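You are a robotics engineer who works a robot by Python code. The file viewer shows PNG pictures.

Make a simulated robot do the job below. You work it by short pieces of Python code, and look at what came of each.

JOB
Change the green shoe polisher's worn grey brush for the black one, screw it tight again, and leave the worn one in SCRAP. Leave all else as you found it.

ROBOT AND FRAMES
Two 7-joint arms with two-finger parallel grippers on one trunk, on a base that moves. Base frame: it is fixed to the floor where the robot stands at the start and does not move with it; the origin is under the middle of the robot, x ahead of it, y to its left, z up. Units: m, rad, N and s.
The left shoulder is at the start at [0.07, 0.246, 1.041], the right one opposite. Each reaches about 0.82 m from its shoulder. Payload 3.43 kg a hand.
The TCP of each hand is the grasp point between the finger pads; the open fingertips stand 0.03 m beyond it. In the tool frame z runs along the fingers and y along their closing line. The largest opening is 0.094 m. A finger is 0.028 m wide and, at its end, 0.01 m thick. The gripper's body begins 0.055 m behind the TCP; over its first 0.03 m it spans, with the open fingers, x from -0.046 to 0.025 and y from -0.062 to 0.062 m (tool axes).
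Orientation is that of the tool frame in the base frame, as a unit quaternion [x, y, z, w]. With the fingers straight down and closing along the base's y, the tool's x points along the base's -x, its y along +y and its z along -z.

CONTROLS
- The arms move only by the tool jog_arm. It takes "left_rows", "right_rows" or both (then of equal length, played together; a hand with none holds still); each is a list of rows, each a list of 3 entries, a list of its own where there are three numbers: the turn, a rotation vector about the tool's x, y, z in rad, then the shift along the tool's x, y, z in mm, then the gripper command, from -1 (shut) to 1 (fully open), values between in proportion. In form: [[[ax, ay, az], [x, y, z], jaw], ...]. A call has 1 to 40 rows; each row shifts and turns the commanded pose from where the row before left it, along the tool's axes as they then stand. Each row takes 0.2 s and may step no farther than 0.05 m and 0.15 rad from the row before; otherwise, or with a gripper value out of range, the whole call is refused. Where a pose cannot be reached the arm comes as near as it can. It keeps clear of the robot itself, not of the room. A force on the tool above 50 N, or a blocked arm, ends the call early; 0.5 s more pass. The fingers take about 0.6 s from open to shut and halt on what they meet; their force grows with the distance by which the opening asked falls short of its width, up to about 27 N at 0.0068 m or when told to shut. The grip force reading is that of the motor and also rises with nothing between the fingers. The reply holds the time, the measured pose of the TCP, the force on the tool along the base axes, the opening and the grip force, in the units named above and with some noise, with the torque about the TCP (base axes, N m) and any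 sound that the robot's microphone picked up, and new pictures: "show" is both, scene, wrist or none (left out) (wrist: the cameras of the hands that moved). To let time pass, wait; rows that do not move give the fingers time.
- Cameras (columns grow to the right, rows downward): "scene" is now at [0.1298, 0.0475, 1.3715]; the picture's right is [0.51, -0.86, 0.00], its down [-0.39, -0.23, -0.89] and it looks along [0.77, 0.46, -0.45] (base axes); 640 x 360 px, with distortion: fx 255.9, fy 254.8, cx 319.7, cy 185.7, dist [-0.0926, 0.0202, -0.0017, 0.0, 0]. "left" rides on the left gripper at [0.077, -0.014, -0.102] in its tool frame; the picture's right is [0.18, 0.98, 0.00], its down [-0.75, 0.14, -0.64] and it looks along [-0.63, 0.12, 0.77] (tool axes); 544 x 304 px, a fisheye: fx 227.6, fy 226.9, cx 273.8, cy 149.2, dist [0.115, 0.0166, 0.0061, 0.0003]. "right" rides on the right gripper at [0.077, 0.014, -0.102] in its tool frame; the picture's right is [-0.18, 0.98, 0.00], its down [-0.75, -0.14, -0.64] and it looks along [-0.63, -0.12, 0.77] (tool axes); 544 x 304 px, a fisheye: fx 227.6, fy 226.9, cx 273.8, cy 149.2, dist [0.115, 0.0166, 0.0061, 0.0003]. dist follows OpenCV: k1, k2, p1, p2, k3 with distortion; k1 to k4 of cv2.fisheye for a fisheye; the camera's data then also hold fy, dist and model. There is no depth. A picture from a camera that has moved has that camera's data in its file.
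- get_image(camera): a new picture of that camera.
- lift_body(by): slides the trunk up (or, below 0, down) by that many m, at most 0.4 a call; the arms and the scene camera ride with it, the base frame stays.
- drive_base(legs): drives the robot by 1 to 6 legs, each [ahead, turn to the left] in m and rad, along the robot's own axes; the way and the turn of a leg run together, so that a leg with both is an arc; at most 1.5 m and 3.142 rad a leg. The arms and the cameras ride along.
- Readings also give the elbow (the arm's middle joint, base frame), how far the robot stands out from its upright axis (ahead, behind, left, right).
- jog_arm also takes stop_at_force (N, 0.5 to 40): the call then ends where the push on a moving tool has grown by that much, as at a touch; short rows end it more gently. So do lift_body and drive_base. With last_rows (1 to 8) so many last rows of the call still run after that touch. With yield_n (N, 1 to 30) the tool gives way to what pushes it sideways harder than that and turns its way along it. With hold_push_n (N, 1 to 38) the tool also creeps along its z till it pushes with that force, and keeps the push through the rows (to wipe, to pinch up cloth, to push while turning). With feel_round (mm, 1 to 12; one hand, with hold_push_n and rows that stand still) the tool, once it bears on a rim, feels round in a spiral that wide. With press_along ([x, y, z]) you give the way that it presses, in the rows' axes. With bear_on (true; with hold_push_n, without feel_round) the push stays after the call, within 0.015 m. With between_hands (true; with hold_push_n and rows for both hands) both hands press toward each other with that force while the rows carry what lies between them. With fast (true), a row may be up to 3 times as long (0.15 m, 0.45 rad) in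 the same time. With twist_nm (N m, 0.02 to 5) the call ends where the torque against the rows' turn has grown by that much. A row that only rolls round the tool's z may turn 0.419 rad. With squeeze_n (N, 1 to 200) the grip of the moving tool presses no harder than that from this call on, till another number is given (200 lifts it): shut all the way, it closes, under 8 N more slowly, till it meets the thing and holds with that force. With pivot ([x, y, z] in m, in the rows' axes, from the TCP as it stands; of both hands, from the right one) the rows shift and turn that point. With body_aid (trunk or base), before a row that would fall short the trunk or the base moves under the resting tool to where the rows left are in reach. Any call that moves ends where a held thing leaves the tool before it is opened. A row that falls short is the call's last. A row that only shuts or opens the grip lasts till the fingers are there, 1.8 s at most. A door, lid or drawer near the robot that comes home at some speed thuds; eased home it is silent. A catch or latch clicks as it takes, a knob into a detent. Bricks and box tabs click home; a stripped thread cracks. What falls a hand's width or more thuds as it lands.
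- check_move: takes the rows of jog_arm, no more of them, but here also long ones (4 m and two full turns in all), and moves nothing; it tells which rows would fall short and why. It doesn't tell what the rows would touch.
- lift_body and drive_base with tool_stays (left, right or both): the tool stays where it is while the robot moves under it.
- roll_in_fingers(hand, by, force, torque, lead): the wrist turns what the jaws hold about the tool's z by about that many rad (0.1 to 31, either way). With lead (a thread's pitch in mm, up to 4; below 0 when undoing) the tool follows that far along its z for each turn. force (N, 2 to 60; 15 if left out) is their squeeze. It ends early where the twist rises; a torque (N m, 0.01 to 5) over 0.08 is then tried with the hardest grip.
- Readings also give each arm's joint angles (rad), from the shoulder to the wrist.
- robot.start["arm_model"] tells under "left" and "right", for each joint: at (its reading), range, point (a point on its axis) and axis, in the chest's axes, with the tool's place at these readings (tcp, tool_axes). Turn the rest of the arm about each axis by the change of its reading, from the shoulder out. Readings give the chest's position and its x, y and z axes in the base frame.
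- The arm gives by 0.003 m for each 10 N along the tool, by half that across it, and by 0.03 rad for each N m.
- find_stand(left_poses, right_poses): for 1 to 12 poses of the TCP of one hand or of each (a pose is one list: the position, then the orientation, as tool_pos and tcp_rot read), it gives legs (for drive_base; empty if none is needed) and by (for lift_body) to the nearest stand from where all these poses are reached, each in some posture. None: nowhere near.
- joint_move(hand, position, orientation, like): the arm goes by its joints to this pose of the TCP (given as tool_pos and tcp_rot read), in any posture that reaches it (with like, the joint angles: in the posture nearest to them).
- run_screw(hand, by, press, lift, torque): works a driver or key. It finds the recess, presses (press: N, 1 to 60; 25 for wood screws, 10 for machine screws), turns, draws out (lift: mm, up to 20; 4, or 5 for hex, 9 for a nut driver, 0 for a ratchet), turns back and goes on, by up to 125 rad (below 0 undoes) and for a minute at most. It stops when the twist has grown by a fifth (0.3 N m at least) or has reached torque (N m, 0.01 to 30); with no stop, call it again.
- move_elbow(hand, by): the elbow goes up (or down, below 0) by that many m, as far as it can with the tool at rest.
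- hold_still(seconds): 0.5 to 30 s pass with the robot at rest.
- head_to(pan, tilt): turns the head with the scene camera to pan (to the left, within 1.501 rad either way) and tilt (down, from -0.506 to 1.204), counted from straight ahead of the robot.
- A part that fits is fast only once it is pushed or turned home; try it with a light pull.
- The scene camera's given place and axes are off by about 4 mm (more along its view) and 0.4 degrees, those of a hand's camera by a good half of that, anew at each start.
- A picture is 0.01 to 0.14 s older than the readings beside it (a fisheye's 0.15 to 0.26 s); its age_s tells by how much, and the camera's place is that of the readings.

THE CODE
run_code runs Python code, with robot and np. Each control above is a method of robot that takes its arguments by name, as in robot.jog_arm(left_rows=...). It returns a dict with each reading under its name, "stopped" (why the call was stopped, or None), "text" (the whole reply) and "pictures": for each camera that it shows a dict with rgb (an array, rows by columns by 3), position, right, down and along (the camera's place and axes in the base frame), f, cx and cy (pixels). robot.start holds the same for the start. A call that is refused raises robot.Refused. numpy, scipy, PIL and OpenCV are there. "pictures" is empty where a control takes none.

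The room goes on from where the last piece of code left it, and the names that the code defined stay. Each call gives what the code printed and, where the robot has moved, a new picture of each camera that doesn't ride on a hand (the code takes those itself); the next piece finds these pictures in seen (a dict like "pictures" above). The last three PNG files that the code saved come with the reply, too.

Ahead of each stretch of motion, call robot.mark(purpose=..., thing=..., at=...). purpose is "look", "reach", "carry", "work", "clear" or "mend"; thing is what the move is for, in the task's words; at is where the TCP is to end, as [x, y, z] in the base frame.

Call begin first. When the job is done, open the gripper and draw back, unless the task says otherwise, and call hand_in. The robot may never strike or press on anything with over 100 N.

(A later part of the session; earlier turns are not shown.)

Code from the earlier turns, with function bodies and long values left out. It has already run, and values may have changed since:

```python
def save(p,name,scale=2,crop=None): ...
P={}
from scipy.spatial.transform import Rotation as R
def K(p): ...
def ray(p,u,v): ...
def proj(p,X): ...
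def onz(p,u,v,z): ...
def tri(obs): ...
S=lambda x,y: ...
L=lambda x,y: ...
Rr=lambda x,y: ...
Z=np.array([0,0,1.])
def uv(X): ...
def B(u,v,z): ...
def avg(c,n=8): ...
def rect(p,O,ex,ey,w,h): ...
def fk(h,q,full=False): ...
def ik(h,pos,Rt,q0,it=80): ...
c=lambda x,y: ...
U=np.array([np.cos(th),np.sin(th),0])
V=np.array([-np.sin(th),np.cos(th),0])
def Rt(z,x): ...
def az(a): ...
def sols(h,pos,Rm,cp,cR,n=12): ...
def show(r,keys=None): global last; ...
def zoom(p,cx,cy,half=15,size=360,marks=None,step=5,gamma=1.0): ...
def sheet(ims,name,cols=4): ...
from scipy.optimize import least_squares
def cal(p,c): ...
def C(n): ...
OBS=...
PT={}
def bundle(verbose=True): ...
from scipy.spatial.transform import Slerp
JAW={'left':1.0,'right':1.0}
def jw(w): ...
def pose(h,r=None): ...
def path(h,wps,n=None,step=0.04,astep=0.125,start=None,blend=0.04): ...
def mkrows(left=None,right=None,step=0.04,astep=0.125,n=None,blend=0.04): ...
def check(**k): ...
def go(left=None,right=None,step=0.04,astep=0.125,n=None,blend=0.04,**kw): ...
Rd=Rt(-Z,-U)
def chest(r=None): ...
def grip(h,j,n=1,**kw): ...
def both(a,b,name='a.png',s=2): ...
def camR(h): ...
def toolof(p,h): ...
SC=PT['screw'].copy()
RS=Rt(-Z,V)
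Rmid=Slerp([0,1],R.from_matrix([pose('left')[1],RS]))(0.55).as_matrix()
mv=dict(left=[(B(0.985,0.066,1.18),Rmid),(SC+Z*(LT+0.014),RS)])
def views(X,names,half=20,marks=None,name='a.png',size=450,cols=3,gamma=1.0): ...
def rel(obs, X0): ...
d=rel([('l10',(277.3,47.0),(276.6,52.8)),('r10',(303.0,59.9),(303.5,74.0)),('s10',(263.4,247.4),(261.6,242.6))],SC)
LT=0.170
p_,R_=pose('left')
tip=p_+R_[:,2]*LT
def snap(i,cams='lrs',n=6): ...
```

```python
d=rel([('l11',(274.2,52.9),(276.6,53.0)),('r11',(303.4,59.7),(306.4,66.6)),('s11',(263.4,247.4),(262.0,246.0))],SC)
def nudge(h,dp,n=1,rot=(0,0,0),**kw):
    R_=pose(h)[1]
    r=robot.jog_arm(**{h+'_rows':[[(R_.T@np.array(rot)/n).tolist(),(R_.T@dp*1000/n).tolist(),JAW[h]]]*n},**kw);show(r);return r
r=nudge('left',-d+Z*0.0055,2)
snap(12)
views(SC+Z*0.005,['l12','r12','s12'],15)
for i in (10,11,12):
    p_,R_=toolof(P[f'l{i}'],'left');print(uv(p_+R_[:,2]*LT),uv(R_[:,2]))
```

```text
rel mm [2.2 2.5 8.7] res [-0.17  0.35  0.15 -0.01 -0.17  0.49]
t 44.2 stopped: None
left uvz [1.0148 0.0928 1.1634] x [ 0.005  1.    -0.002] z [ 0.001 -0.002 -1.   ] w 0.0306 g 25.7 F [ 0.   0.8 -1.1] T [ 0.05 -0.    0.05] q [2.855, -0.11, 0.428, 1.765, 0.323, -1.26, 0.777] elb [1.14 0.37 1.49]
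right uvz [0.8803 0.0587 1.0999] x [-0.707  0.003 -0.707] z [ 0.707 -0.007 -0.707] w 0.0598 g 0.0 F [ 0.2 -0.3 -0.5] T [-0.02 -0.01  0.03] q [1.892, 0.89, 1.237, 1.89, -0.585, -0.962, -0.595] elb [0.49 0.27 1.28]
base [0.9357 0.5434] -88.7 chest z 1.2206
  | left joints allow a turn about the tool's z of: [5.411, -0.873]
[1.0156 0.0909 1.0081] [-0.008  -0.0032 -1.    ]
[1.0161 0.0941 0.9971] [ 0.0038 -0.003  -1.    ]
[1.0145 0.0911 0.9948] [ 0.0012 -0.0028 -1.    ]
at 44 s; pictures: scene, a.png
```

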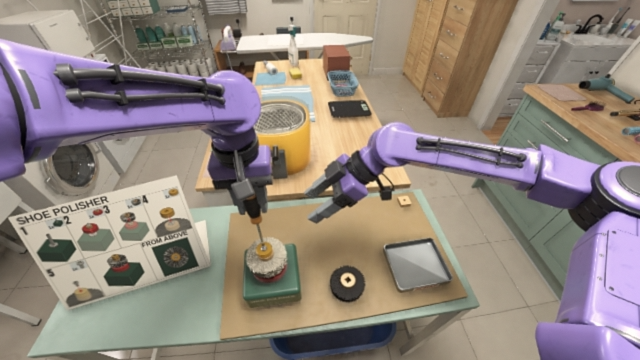

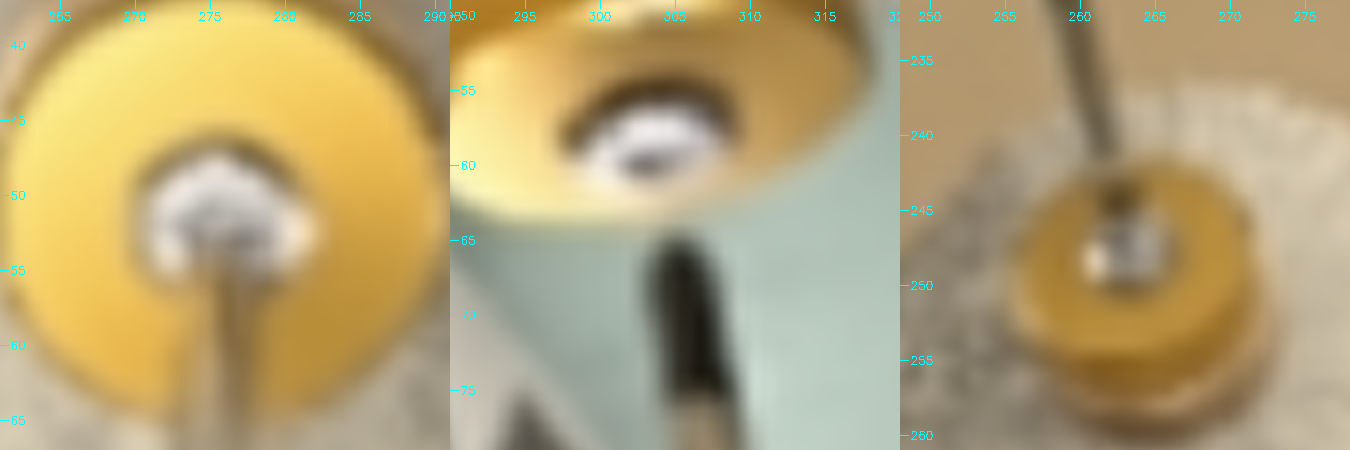

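```python
ALIGN=pose('left')
robot.mark(purpose='work',thing="the polisher's screw",at=(ALIGN[0]-Z*0.007).tolist())
r=robot.run_screw(hand='left',by=-3.2,press=10,lift=4);show(r)
snap(13)
views(SC+Z*0.005,['l13','r13','s13'],15);both('l13','r13','b.png')
```

```text
t 70.5 stopped: None
left uvz [1.0173 0.0913 1.1569] x [ 0.999 -0.053  0.004] z [ 0.005  0.021 -1.   ] w 0.0301 g 25.4 F [-0.4  1.  -0.4] T [0.   0.   0.02] q [2.618, 0.229, 0.719, 1.758, -0.138, -1.393, -0.429] elb [1.24 0.32 1.46]
right uvz [0.88   0.0589 1.1002] x [-0.707  0.003 -0.707] z [ 0.707 -0.007 -0.707] w 0.0598 g 0.1 F [0.2 0.  0.2] T [ 0.01 -0.02 -0.01] q [1.894, 0.89, 1.236, 1.892, -0.586, -0.962, -0.593] elb [0.49 0.27 1.28]
base [0.9357 0.5434] -88.7 chest z 1.2208
  | turned: -3.159
at 71 s; pictures: scene, a.png, b.png
```

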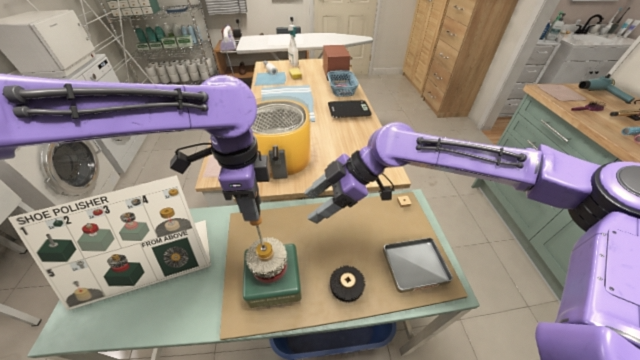

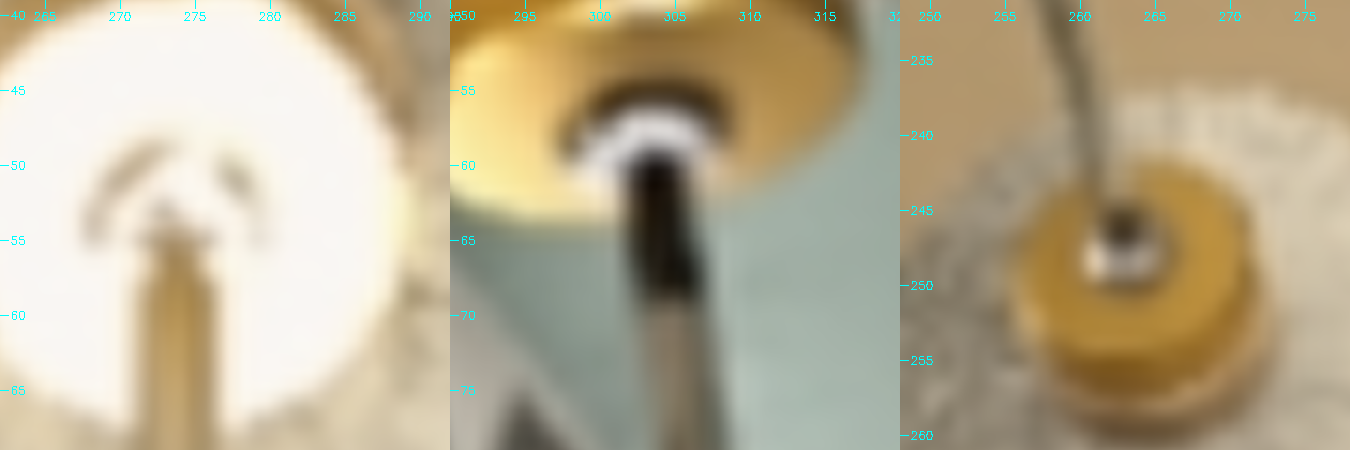

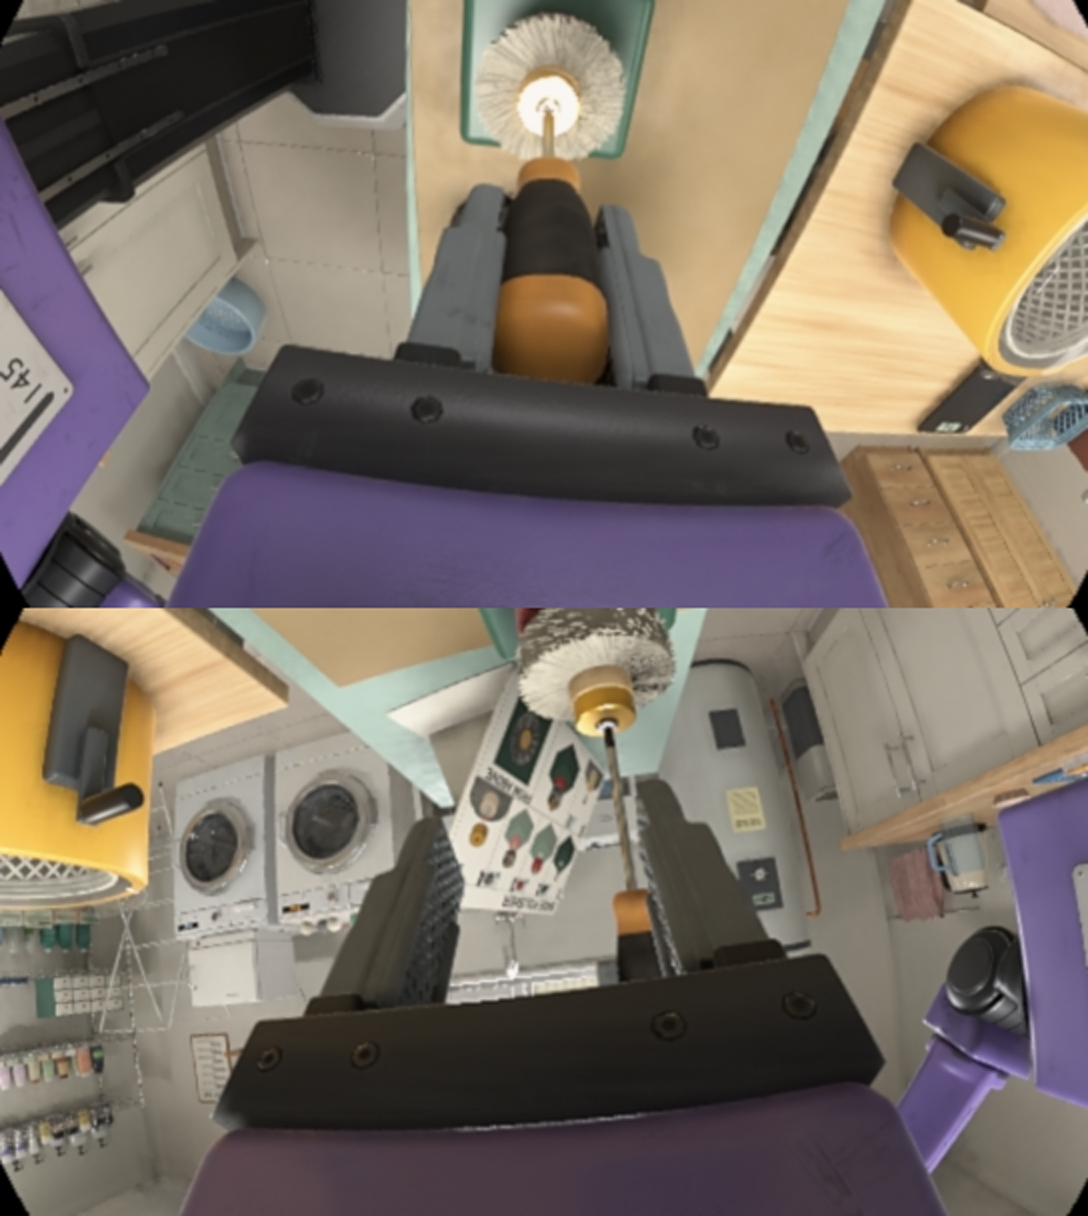

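```python
r=robot.run_screw(hand='left',by=-32,press=10,lift=4);show(r)
snap(14)
views(SC+Z*0.005,['r13','r14','s14'],15);both('l14','r14','b.png')
```

```text
t 121.7 stopped: None
left uvz [1.0176 0.0933 1.1628] x [ 0.889 -0.458  0.006] z [ 0.008  0.003 -1.   ] w 0.0301 g 24.2 F [-0.6  0.3 -0.6] T [-0.01 -0.03  0.03] q [2.627, 0.244, 0.733, 1.768, -0.159, -1.398, -0.833] elb [1.24 0.32 1.46]
right uvz [0.88   0.0589 1.1001] x [-0.707  0.003 -0.707] z [ 0.707 -0.007 -0.707] w 0.0598 g 0.0 F [-0.2  0.7 -0.3] T [-0.01 -0.    0.  ] q [1.892, 0.89, 1.236, 1.892, -0.586, -0.96, -0.595] elb [0.49 0.27 1.28]
base [0.9357 0.5434] -88.7 chest z 1.2212
  | turned: -12.706
at 122 s; pictures: scene, a.png, b.png
```

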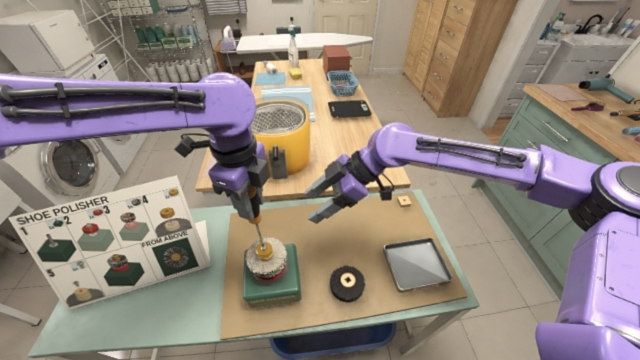

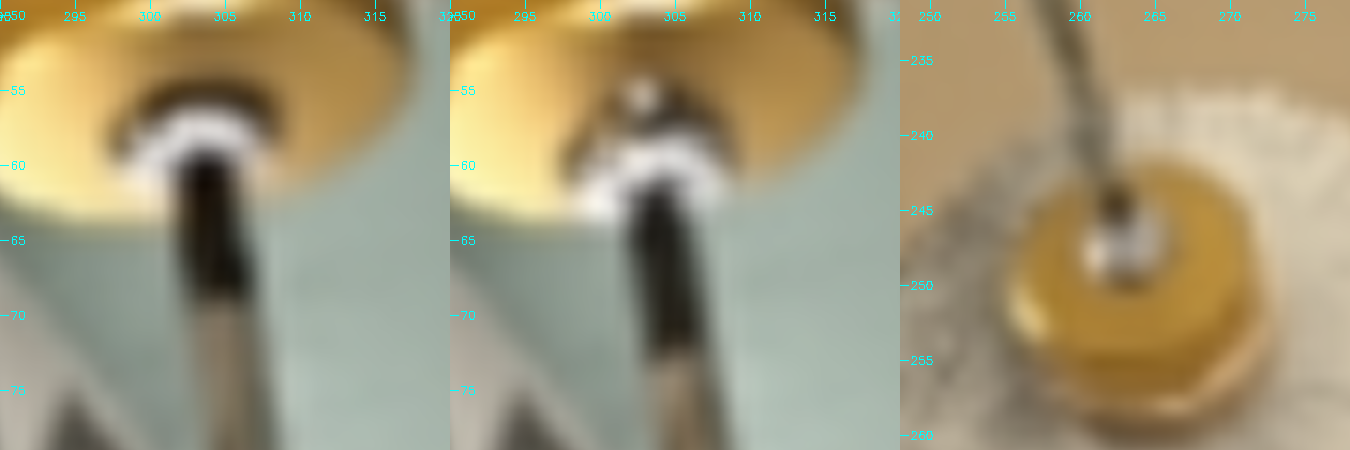

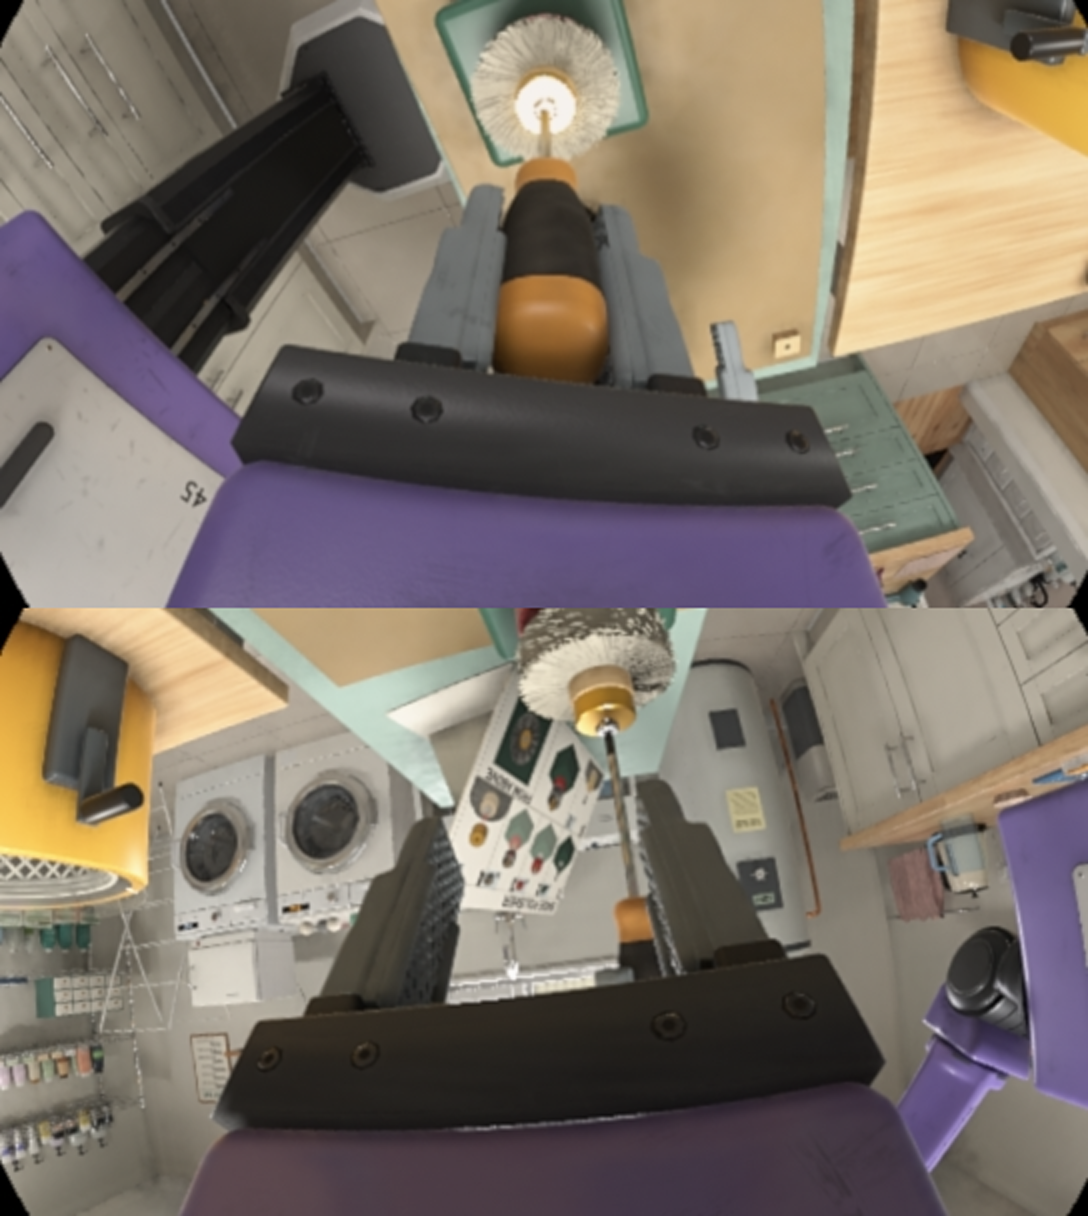

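```python
r=robot.run_screw(hand='left',by=-32,press=10,lift=4);show(r)
snap(15)
views(SC+Z*0.005,['r13','r14','r15'],15);both('l15','r15','b.png',1.5)
```

```text
t 168.2 stopped: None
left uvz [1.0188 0.0943 1.1667] x [ 0.628 -0.778  0.005] z [-0.001 -0.007 -1.   ] w 0.0297 g 24.2 F [ 0.8  1.  -0.8] T [-0.01  0.06 -0.01] q [2.63, 0.264, 0.744, 1.782, -0.178, -1.391, -1.239] elb [1.24 0.33 1.46]
right uvz [0.8805 0.0591 1.1001] x [-0.709  0.003 -0.705] z [ 0.705 -0.006 -0.709] w 0.0598 g 0.1 F [ 0.2 -1.1 -0.4] T [-0.03  0.03  0.02] q [1.892, 0.89, 1.236, 1.892, -0.586, -0.96, -0.595] elb [0.49 0.27 1.28]
base [0.9357 0.5434] -88.7 chest z 1.2213
  | turned: -9.547
at 168 s; pictures: scene, a.png, b.png
```

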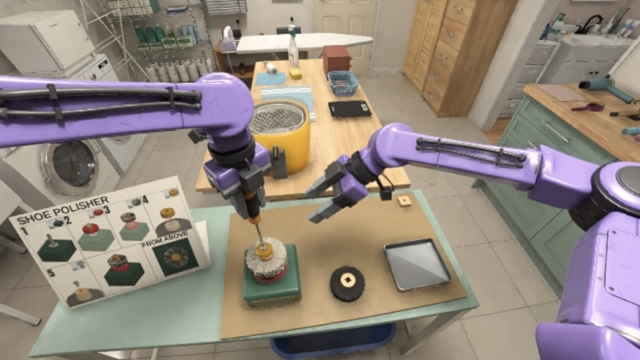

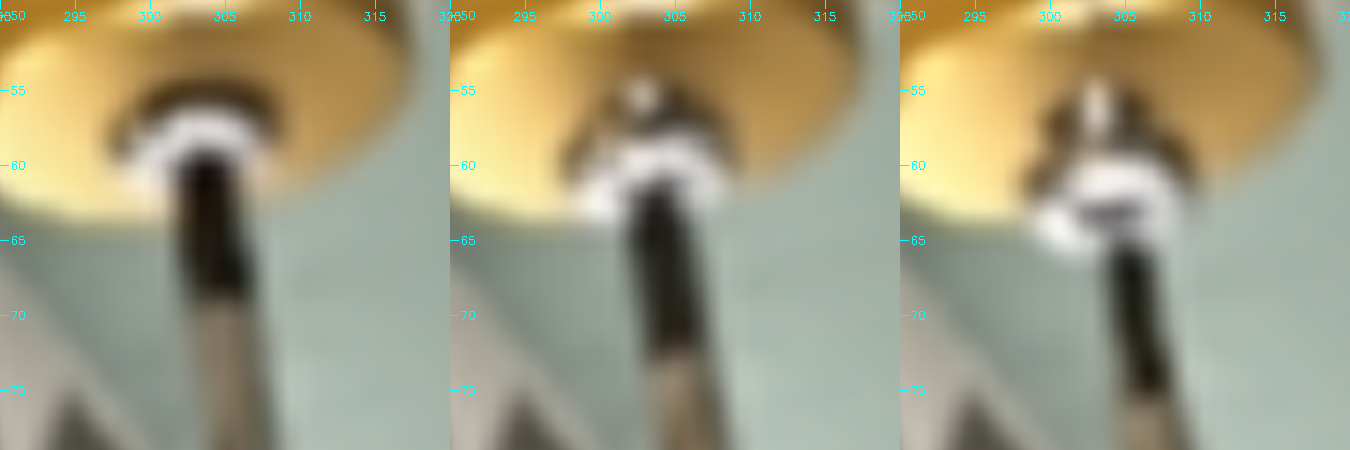

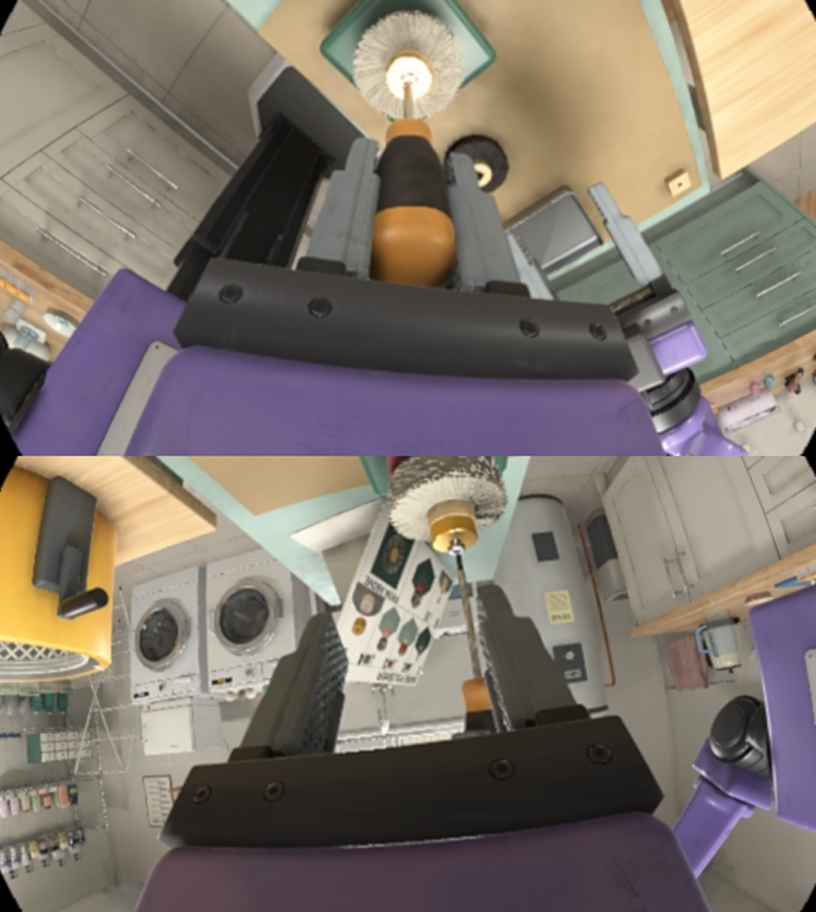

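```python
r=robot.run_screw(hand='left',by=-32,press=10,lift=4);show(r)
snap(16)
views(SC+Z*0.008,['r14','r15','r16'],15);both('l16','r16','b.png',1.5)
```

```text
t 190.6 stopped: it comes no further out
left uvz [1.0177 0.0936 1.1665] x [ 0.45  -0.893  0.005] z [-0.004 -0.007 -1.   ] w 0.0297 g 25.0 F [-0.  -0.3 -0.6] T [-0.01  0.    0.01] q [2.646, 0.248, 0.726, 1.784, -0.161, -1.375, -1.468] elb [1.24 0.33 1.46]
right uvz [0.8803 0.059  1.1002] x [-0.709  0.003 -0.705] z [ 0.705 -0.006 -0.709] w 0.0598 g 0.1 F [0.5 0.1 0.2] T [ 0.    0.03 -0.01] q [1.892, 0.89, 1.236, 1.892, -0.586, -0.96, -0.595] elb [0.49 0.27 1.28]
base [0.9358 0.5434] -88.7 chest z 1.2213
  | turned: -4.765
  | stopped: it comes no further out
at 191 s; pictures: scene, a.png, b.png
```

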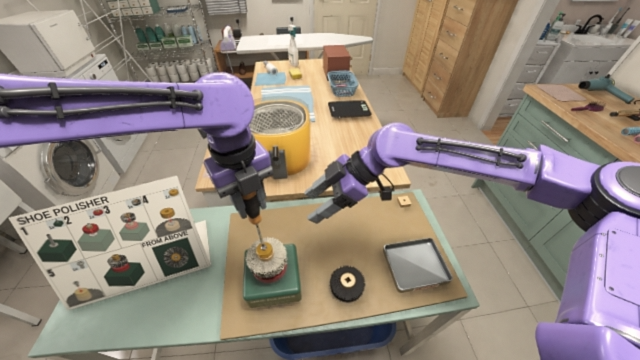

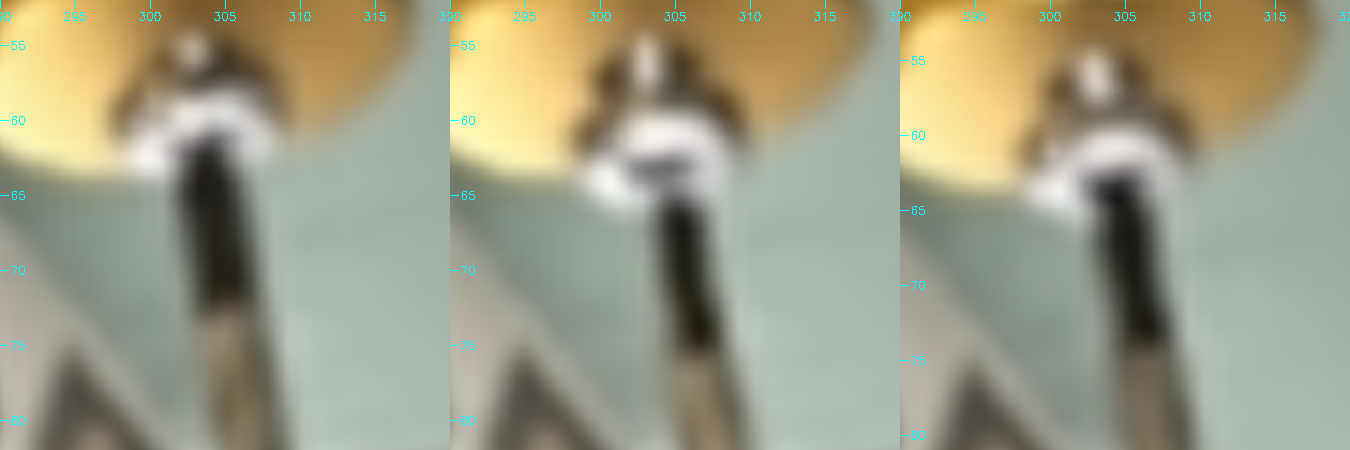

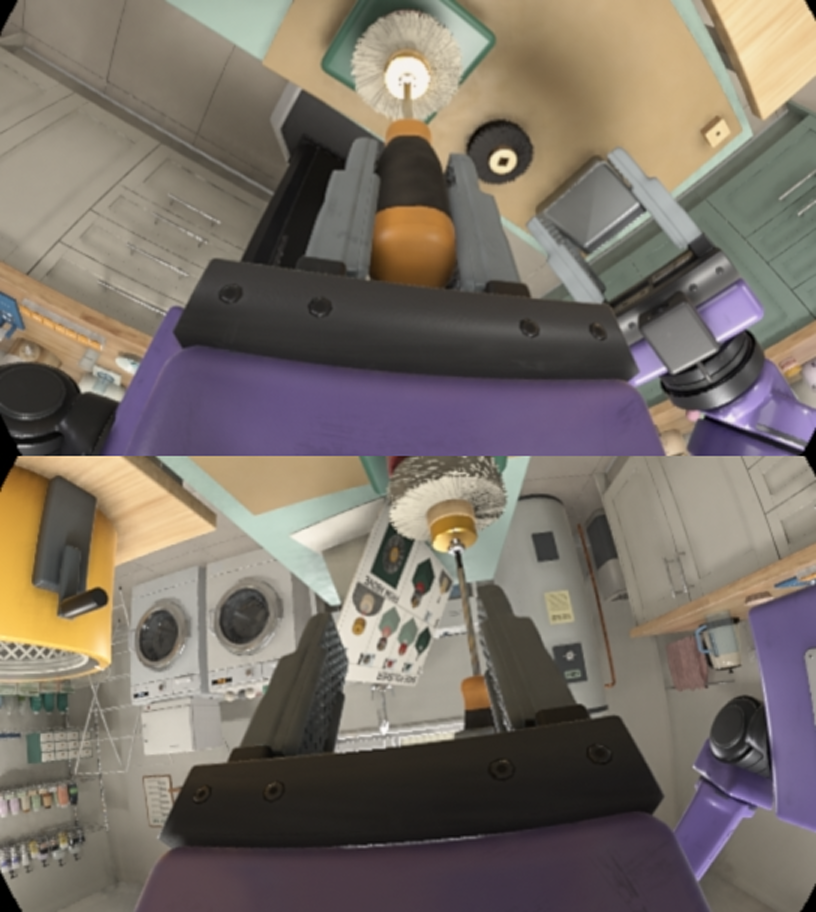

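```python
LOOSE=pose('left')
p_,R_=pose('left')
PARK=B(1.21,0.13,1.12);RPARK=Rt(-Z,az(-60))
robot.mark(purpose='clear',thing='screwdriver',at=PARK.tolist())
r=go(left=[(p_+Z*0.025,R_)],step=0.015)
snap(17,'r',3)
views(SC+Z*0.012,['r16','r17'],25,cols=2)
mv=dict(left=[(B(1.12,0.11,1.19),RPARK),(PARK,RPARK)],right=[(B(0.99,0.088,1.085),Rd),(B(1.0165,0.092,1.045),Rd,jw(.06))])
check(**mv)
```

```text
t 191.8 stopped: None
left uvz [1.0183 0.0939 1.1912] x [ 0.45  -0.893  0.005] z [-0.006 -0.009 -1.   ] w 0.0297 g 24.4 F [ 0.9 -0.1 -0.8] T [ 0.02 -0.02  0.  ] q [2.676, 0.251, 0.74, 1.74, -0.103, -1.457, -1.457] elb [1.24 0.33 1.46]
right uvz [0.8803 0.059  1.1   ] x [-0.709  0.003 -0.705] z [ 0.705 -0.006 -0.709] w 0.0598 g 0.0 F [-0.  -0.1 -0.2] T [-0.01  0.04 -0.01] q [1.892, 0.89, 1.236, 1.892, -0.586, -0.96, -0.595] elb [0.49 0.27 1.28]
base [0.9358 0.5434] -88.7 chest z 1.2213
  | left joints allow a turn about the tool's z of: [2.793, -5.061]
left err mm [ 0.6  0.3 -0.3] deg 0.11
10 rows
every row is in reach
at 192 s; pictures: scene, a.png
```

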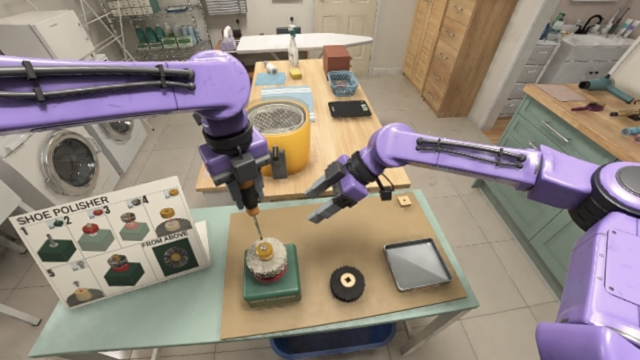

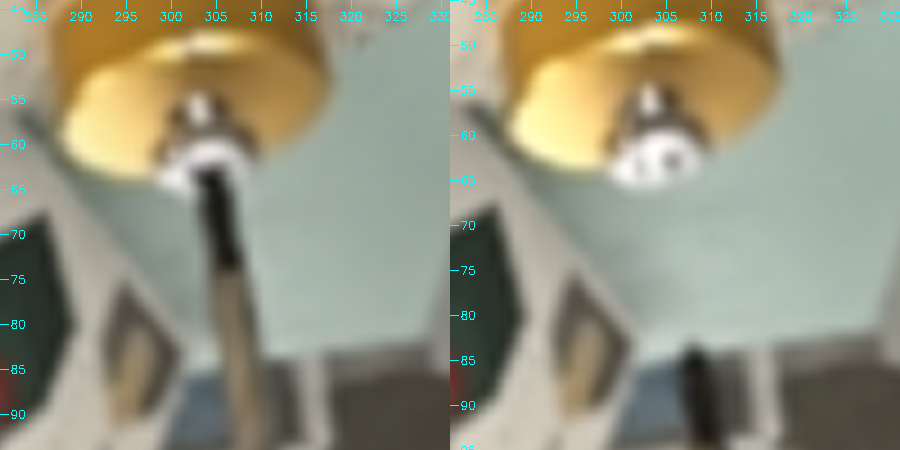

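```python
robot.mark(purpose='reach',thing='brass cap with its screw',at=B(1.0165,0.092,1.007).tolist())
r=go(**mv,blend=0.1,n=12)
snap(18)
both('l18','r18','b.png')
views(B(1.0165,0.092,0.98),['l18','r18'],35,size=700,cols=2)
```

```text
t 194.8 stopped: None
left uvz [1.2108 0.1312 1.1196] x [ 0.5   -0.866  0.   ] z [ 0.  0. -1.] w 0.0297 g 24.1 F [ 0.   0.  -0.7] T [0.02 0.   0.02] q [2.873, 0.737, 0.321, 2.103, -0.478, -1.367, -1.618] elb [1.37 0.4  1.43]
right uvz [1.0171 0.0934 1.0471] x [-1.    -0.002 -0.002] z [ 0.002  0.002 -1.   ] w 0.0598 g 0.1 F [-0.2 -0.2  0.3] T [ 0.   -0.02  0.03] q [2.105, -0.021, 1.038, 1.494, -0.55, -1.361, 0.056] elb [0.73 0.21 1.36]
base [0.9358 0.5434] -88.7 chest z 1.2216
  | left joints allow a turn about the tool's z of: [1.745, -4.887]
  | right joints allow a turn about the tool's z of: [1.745, -3.84]
left err mm [ 0.8  1.2 -0.4] deg 0.0
right err mm [0.6 1.4 2.1] deg 0.19
at 195 s; pictures: scene, b.png, a.png
```

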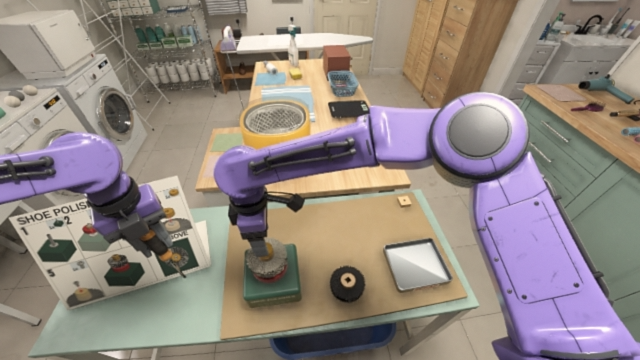

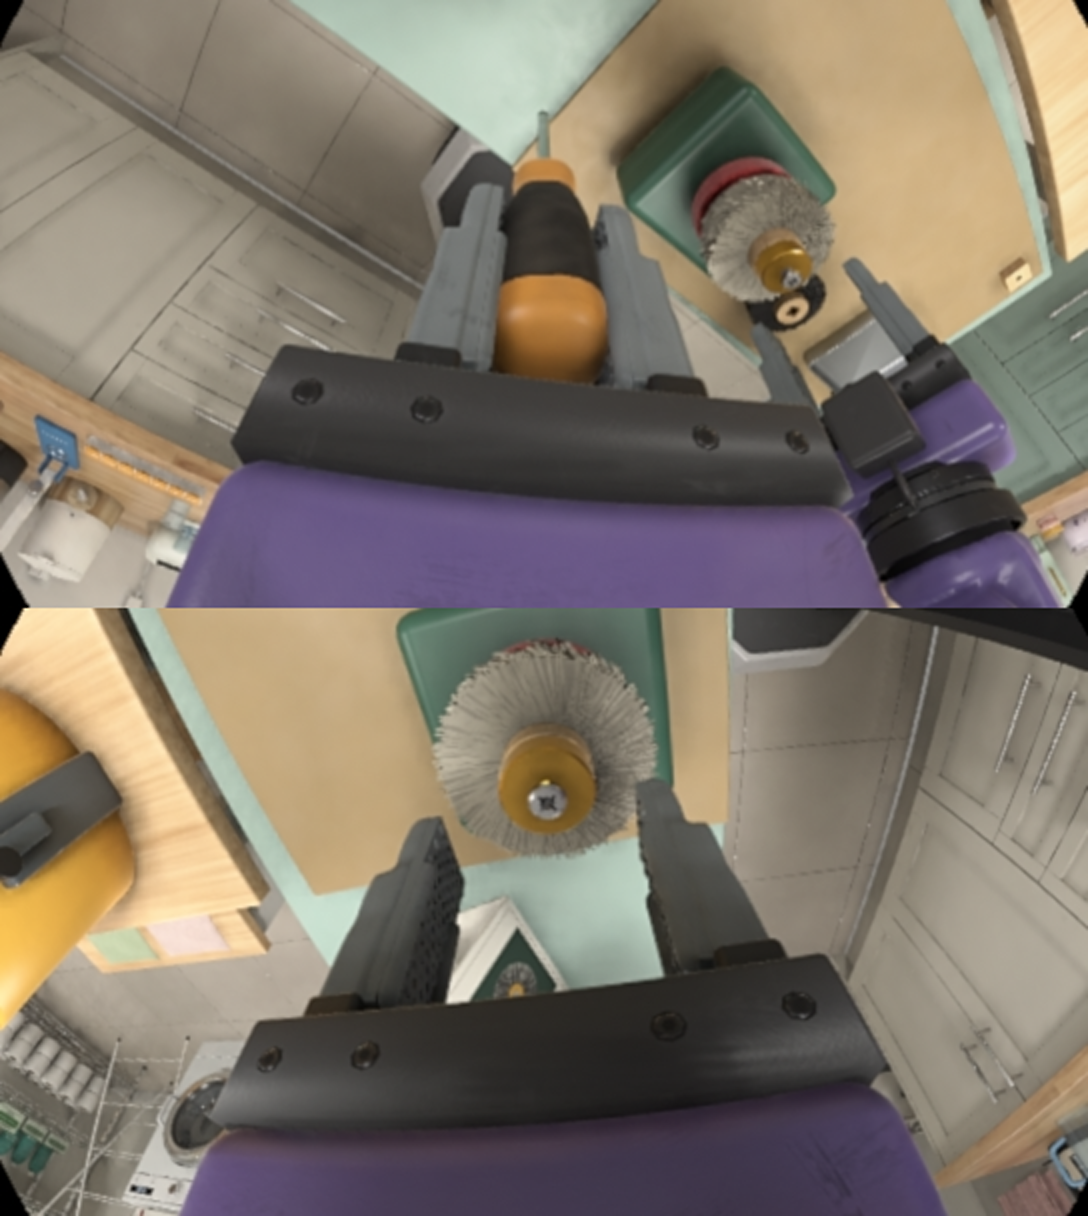

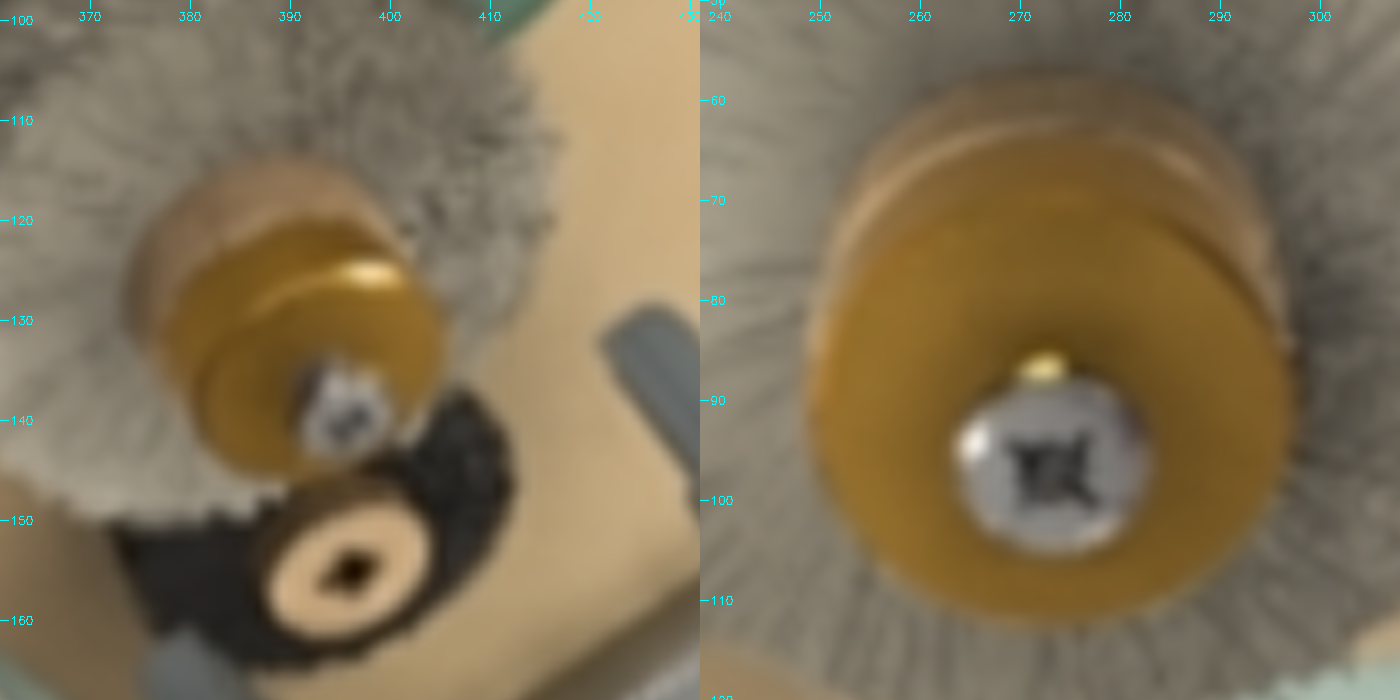

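```python
OBS['head']=[('l18',395.6,140.0),('r18',273.2,97.0),('r17',303.9,63.2)]
OBS['black'].append(('l18',395.9,155.0))
bundle()
def circ(c,r_,z=None,n=36):
    a=np.linspace(0,2*np.pi,n,endpoint=False);c=np.array(c,float).copy()
    if z is not None:c[2]=z
    return c+r_*(np.cos(a)[:,None]*U+np.sin(a)[:,None]*V)
def fitcirc(obs,c0,r0,fix_r=False,fix_z=False):
    def f(x):
        rr=r0 if fix_r else x[3];zz=c0[2] if fix_z else x[2]
        return np.r_[[np.linalg.norm(onz(C(n),a,b,zz)[:2]-x[:2])-rr for n,pts in obs.items() for a,b in pts],1e-3*(x[3]-r0),1e-3*(x[2]-c0[2])]
    s=least_squares(f,np.r_[c0,r0],x_scale=1e-3);print('circle',uv(s.x[:3]),'r',s.x[3].round(4),'rms mm',(np.std(s.fun)*1000).round(2));return s.x[:3],s.x[3]
CAPC,CAPR=fitcirc({'r18':[(249.2,91),(297.8,90),(273,112.8),(273,69.2),(290,75.5),(255.5,76),(256,106),(290,106)],'l18':[(380.5,138),(388,146),(405.5,133),(397,125),(386,129),(383,143.5)],'r17':[(287.7,59),(317.6,53.5),(298,64),(303,48.7),(311,61.2)]},PT['head']-Z*.009,0.018)
pr_,Rr_=toolof(P['r18'],'right');print(uv(pr_))
ft=[pr_+Rr_@[x,y,0.03] for x in(-.006,.006) for y in(-.04,-.03,.03,.04)]
mk=np.vstack([circ(CAPC,CAPR),circ(CAPC-Z*0.012,CAPR),circ(CAPC-Z*0.026,0.02),ft])
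views(CAPC,['l18','r18','r17'],45,mk,size=540)
```

```text
s [-0.1  0.2 -3.8 -7.4  5.4  2.3] [2.4 2.3 2.8 3.2 3.2 3.7]
l [ 1.9  0.2 -3.8 -0.9  1.9 -0.1] [1.3 0.9 0.9 2.1 1.9 1.1]
r [ 1.8 -0.7  3.1  0.8 -0.8 -0.4] [0.8 1.2 1.1 2.  1.9 2.3]
screw [1.0188 0.0939 0.9883] [0.6 0.4 0.9] [('s4', [-0.3, -0.1]), ('l4', [-0.4, 0.2]), ('r4', [-0.0, -0.2]), ('l7', [0.8, 0.6]), ('r7', [0.1, -0.1]), ('l9', [-0.7, -0.5])]
black [0.8095 0.1348 0.8374] [0.7 0.7 1.2] [('s4', [0.2, -0.3]), ('l4', [0.0, 0.2]), ('r4', [-0.1, -0.5]), ('r5', [0.4, 1.5]), ('r6', [-0.4, -1.4]), ('l18', [0.4, 0.2])]
block [ 0.5337 -0.1469  0.8093] [2.3 3.2 3.7] [('s4', [0.0, 0.0]), ('l4', [-0.1, -0.1]), ('r4', [0.1, 0.1])]
tip [ 0.6281 -0.0161  0.797 ] [1.8 2.  3.1] [('s4', [-0.1, 0.1]), ('l4', [-0.1, -0.1]), ('r4', [0.1, 0.3])]
hole [ 0.817  -0.0153  0.8233] [0.8 0.6 1.4] [('s4', [0.3, 0.4]), ('l4', [0.2, -0.1]), ('r4', [-0.2, 0.1]), ('r5', [-0.2, 0.3])]
head [1.0182 0.0935 0.9926] [0.7 0.6 0.9] [('l18', [-0.0, -0.4]), ('r18', [-0.2, -0.4]), ('r17', [0.4, 0.4])]
circle [1.0182 0.0934 0.9834] r 0.0186 rms mm 0.53
[1.0181 0.0924 1.0459]
at 195 s; pictures: a.png
```

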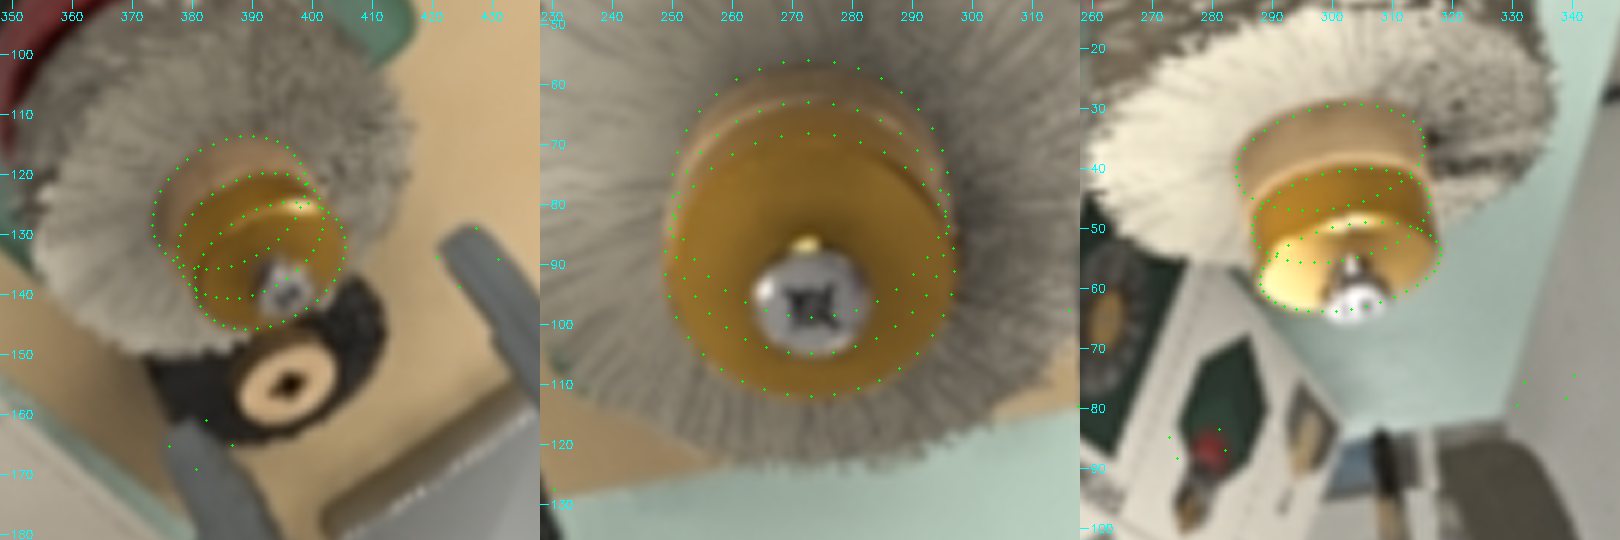

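```python
sheet([zoom(P['r18'],222,125,35,500,proj(C('r18'),ft),10,0.7),zoom(P['r18'],328,110,35,500,proj(C('r18'),ft),10,0.7),zoom(P['l18'],432,140,18,500,proj(C('l18'),ft),5,0.7),zoom(P['l18'],384,170,18,500,proj(C('l18'),ft),5,0.7),zoom(P['l10'],145,118,30,500,None,5,0.7),zoom(P['l10'],140,58,30,500,None,5,0.7)],'a.png',3)
```

```text
at 195 s; pictures: a.png
```

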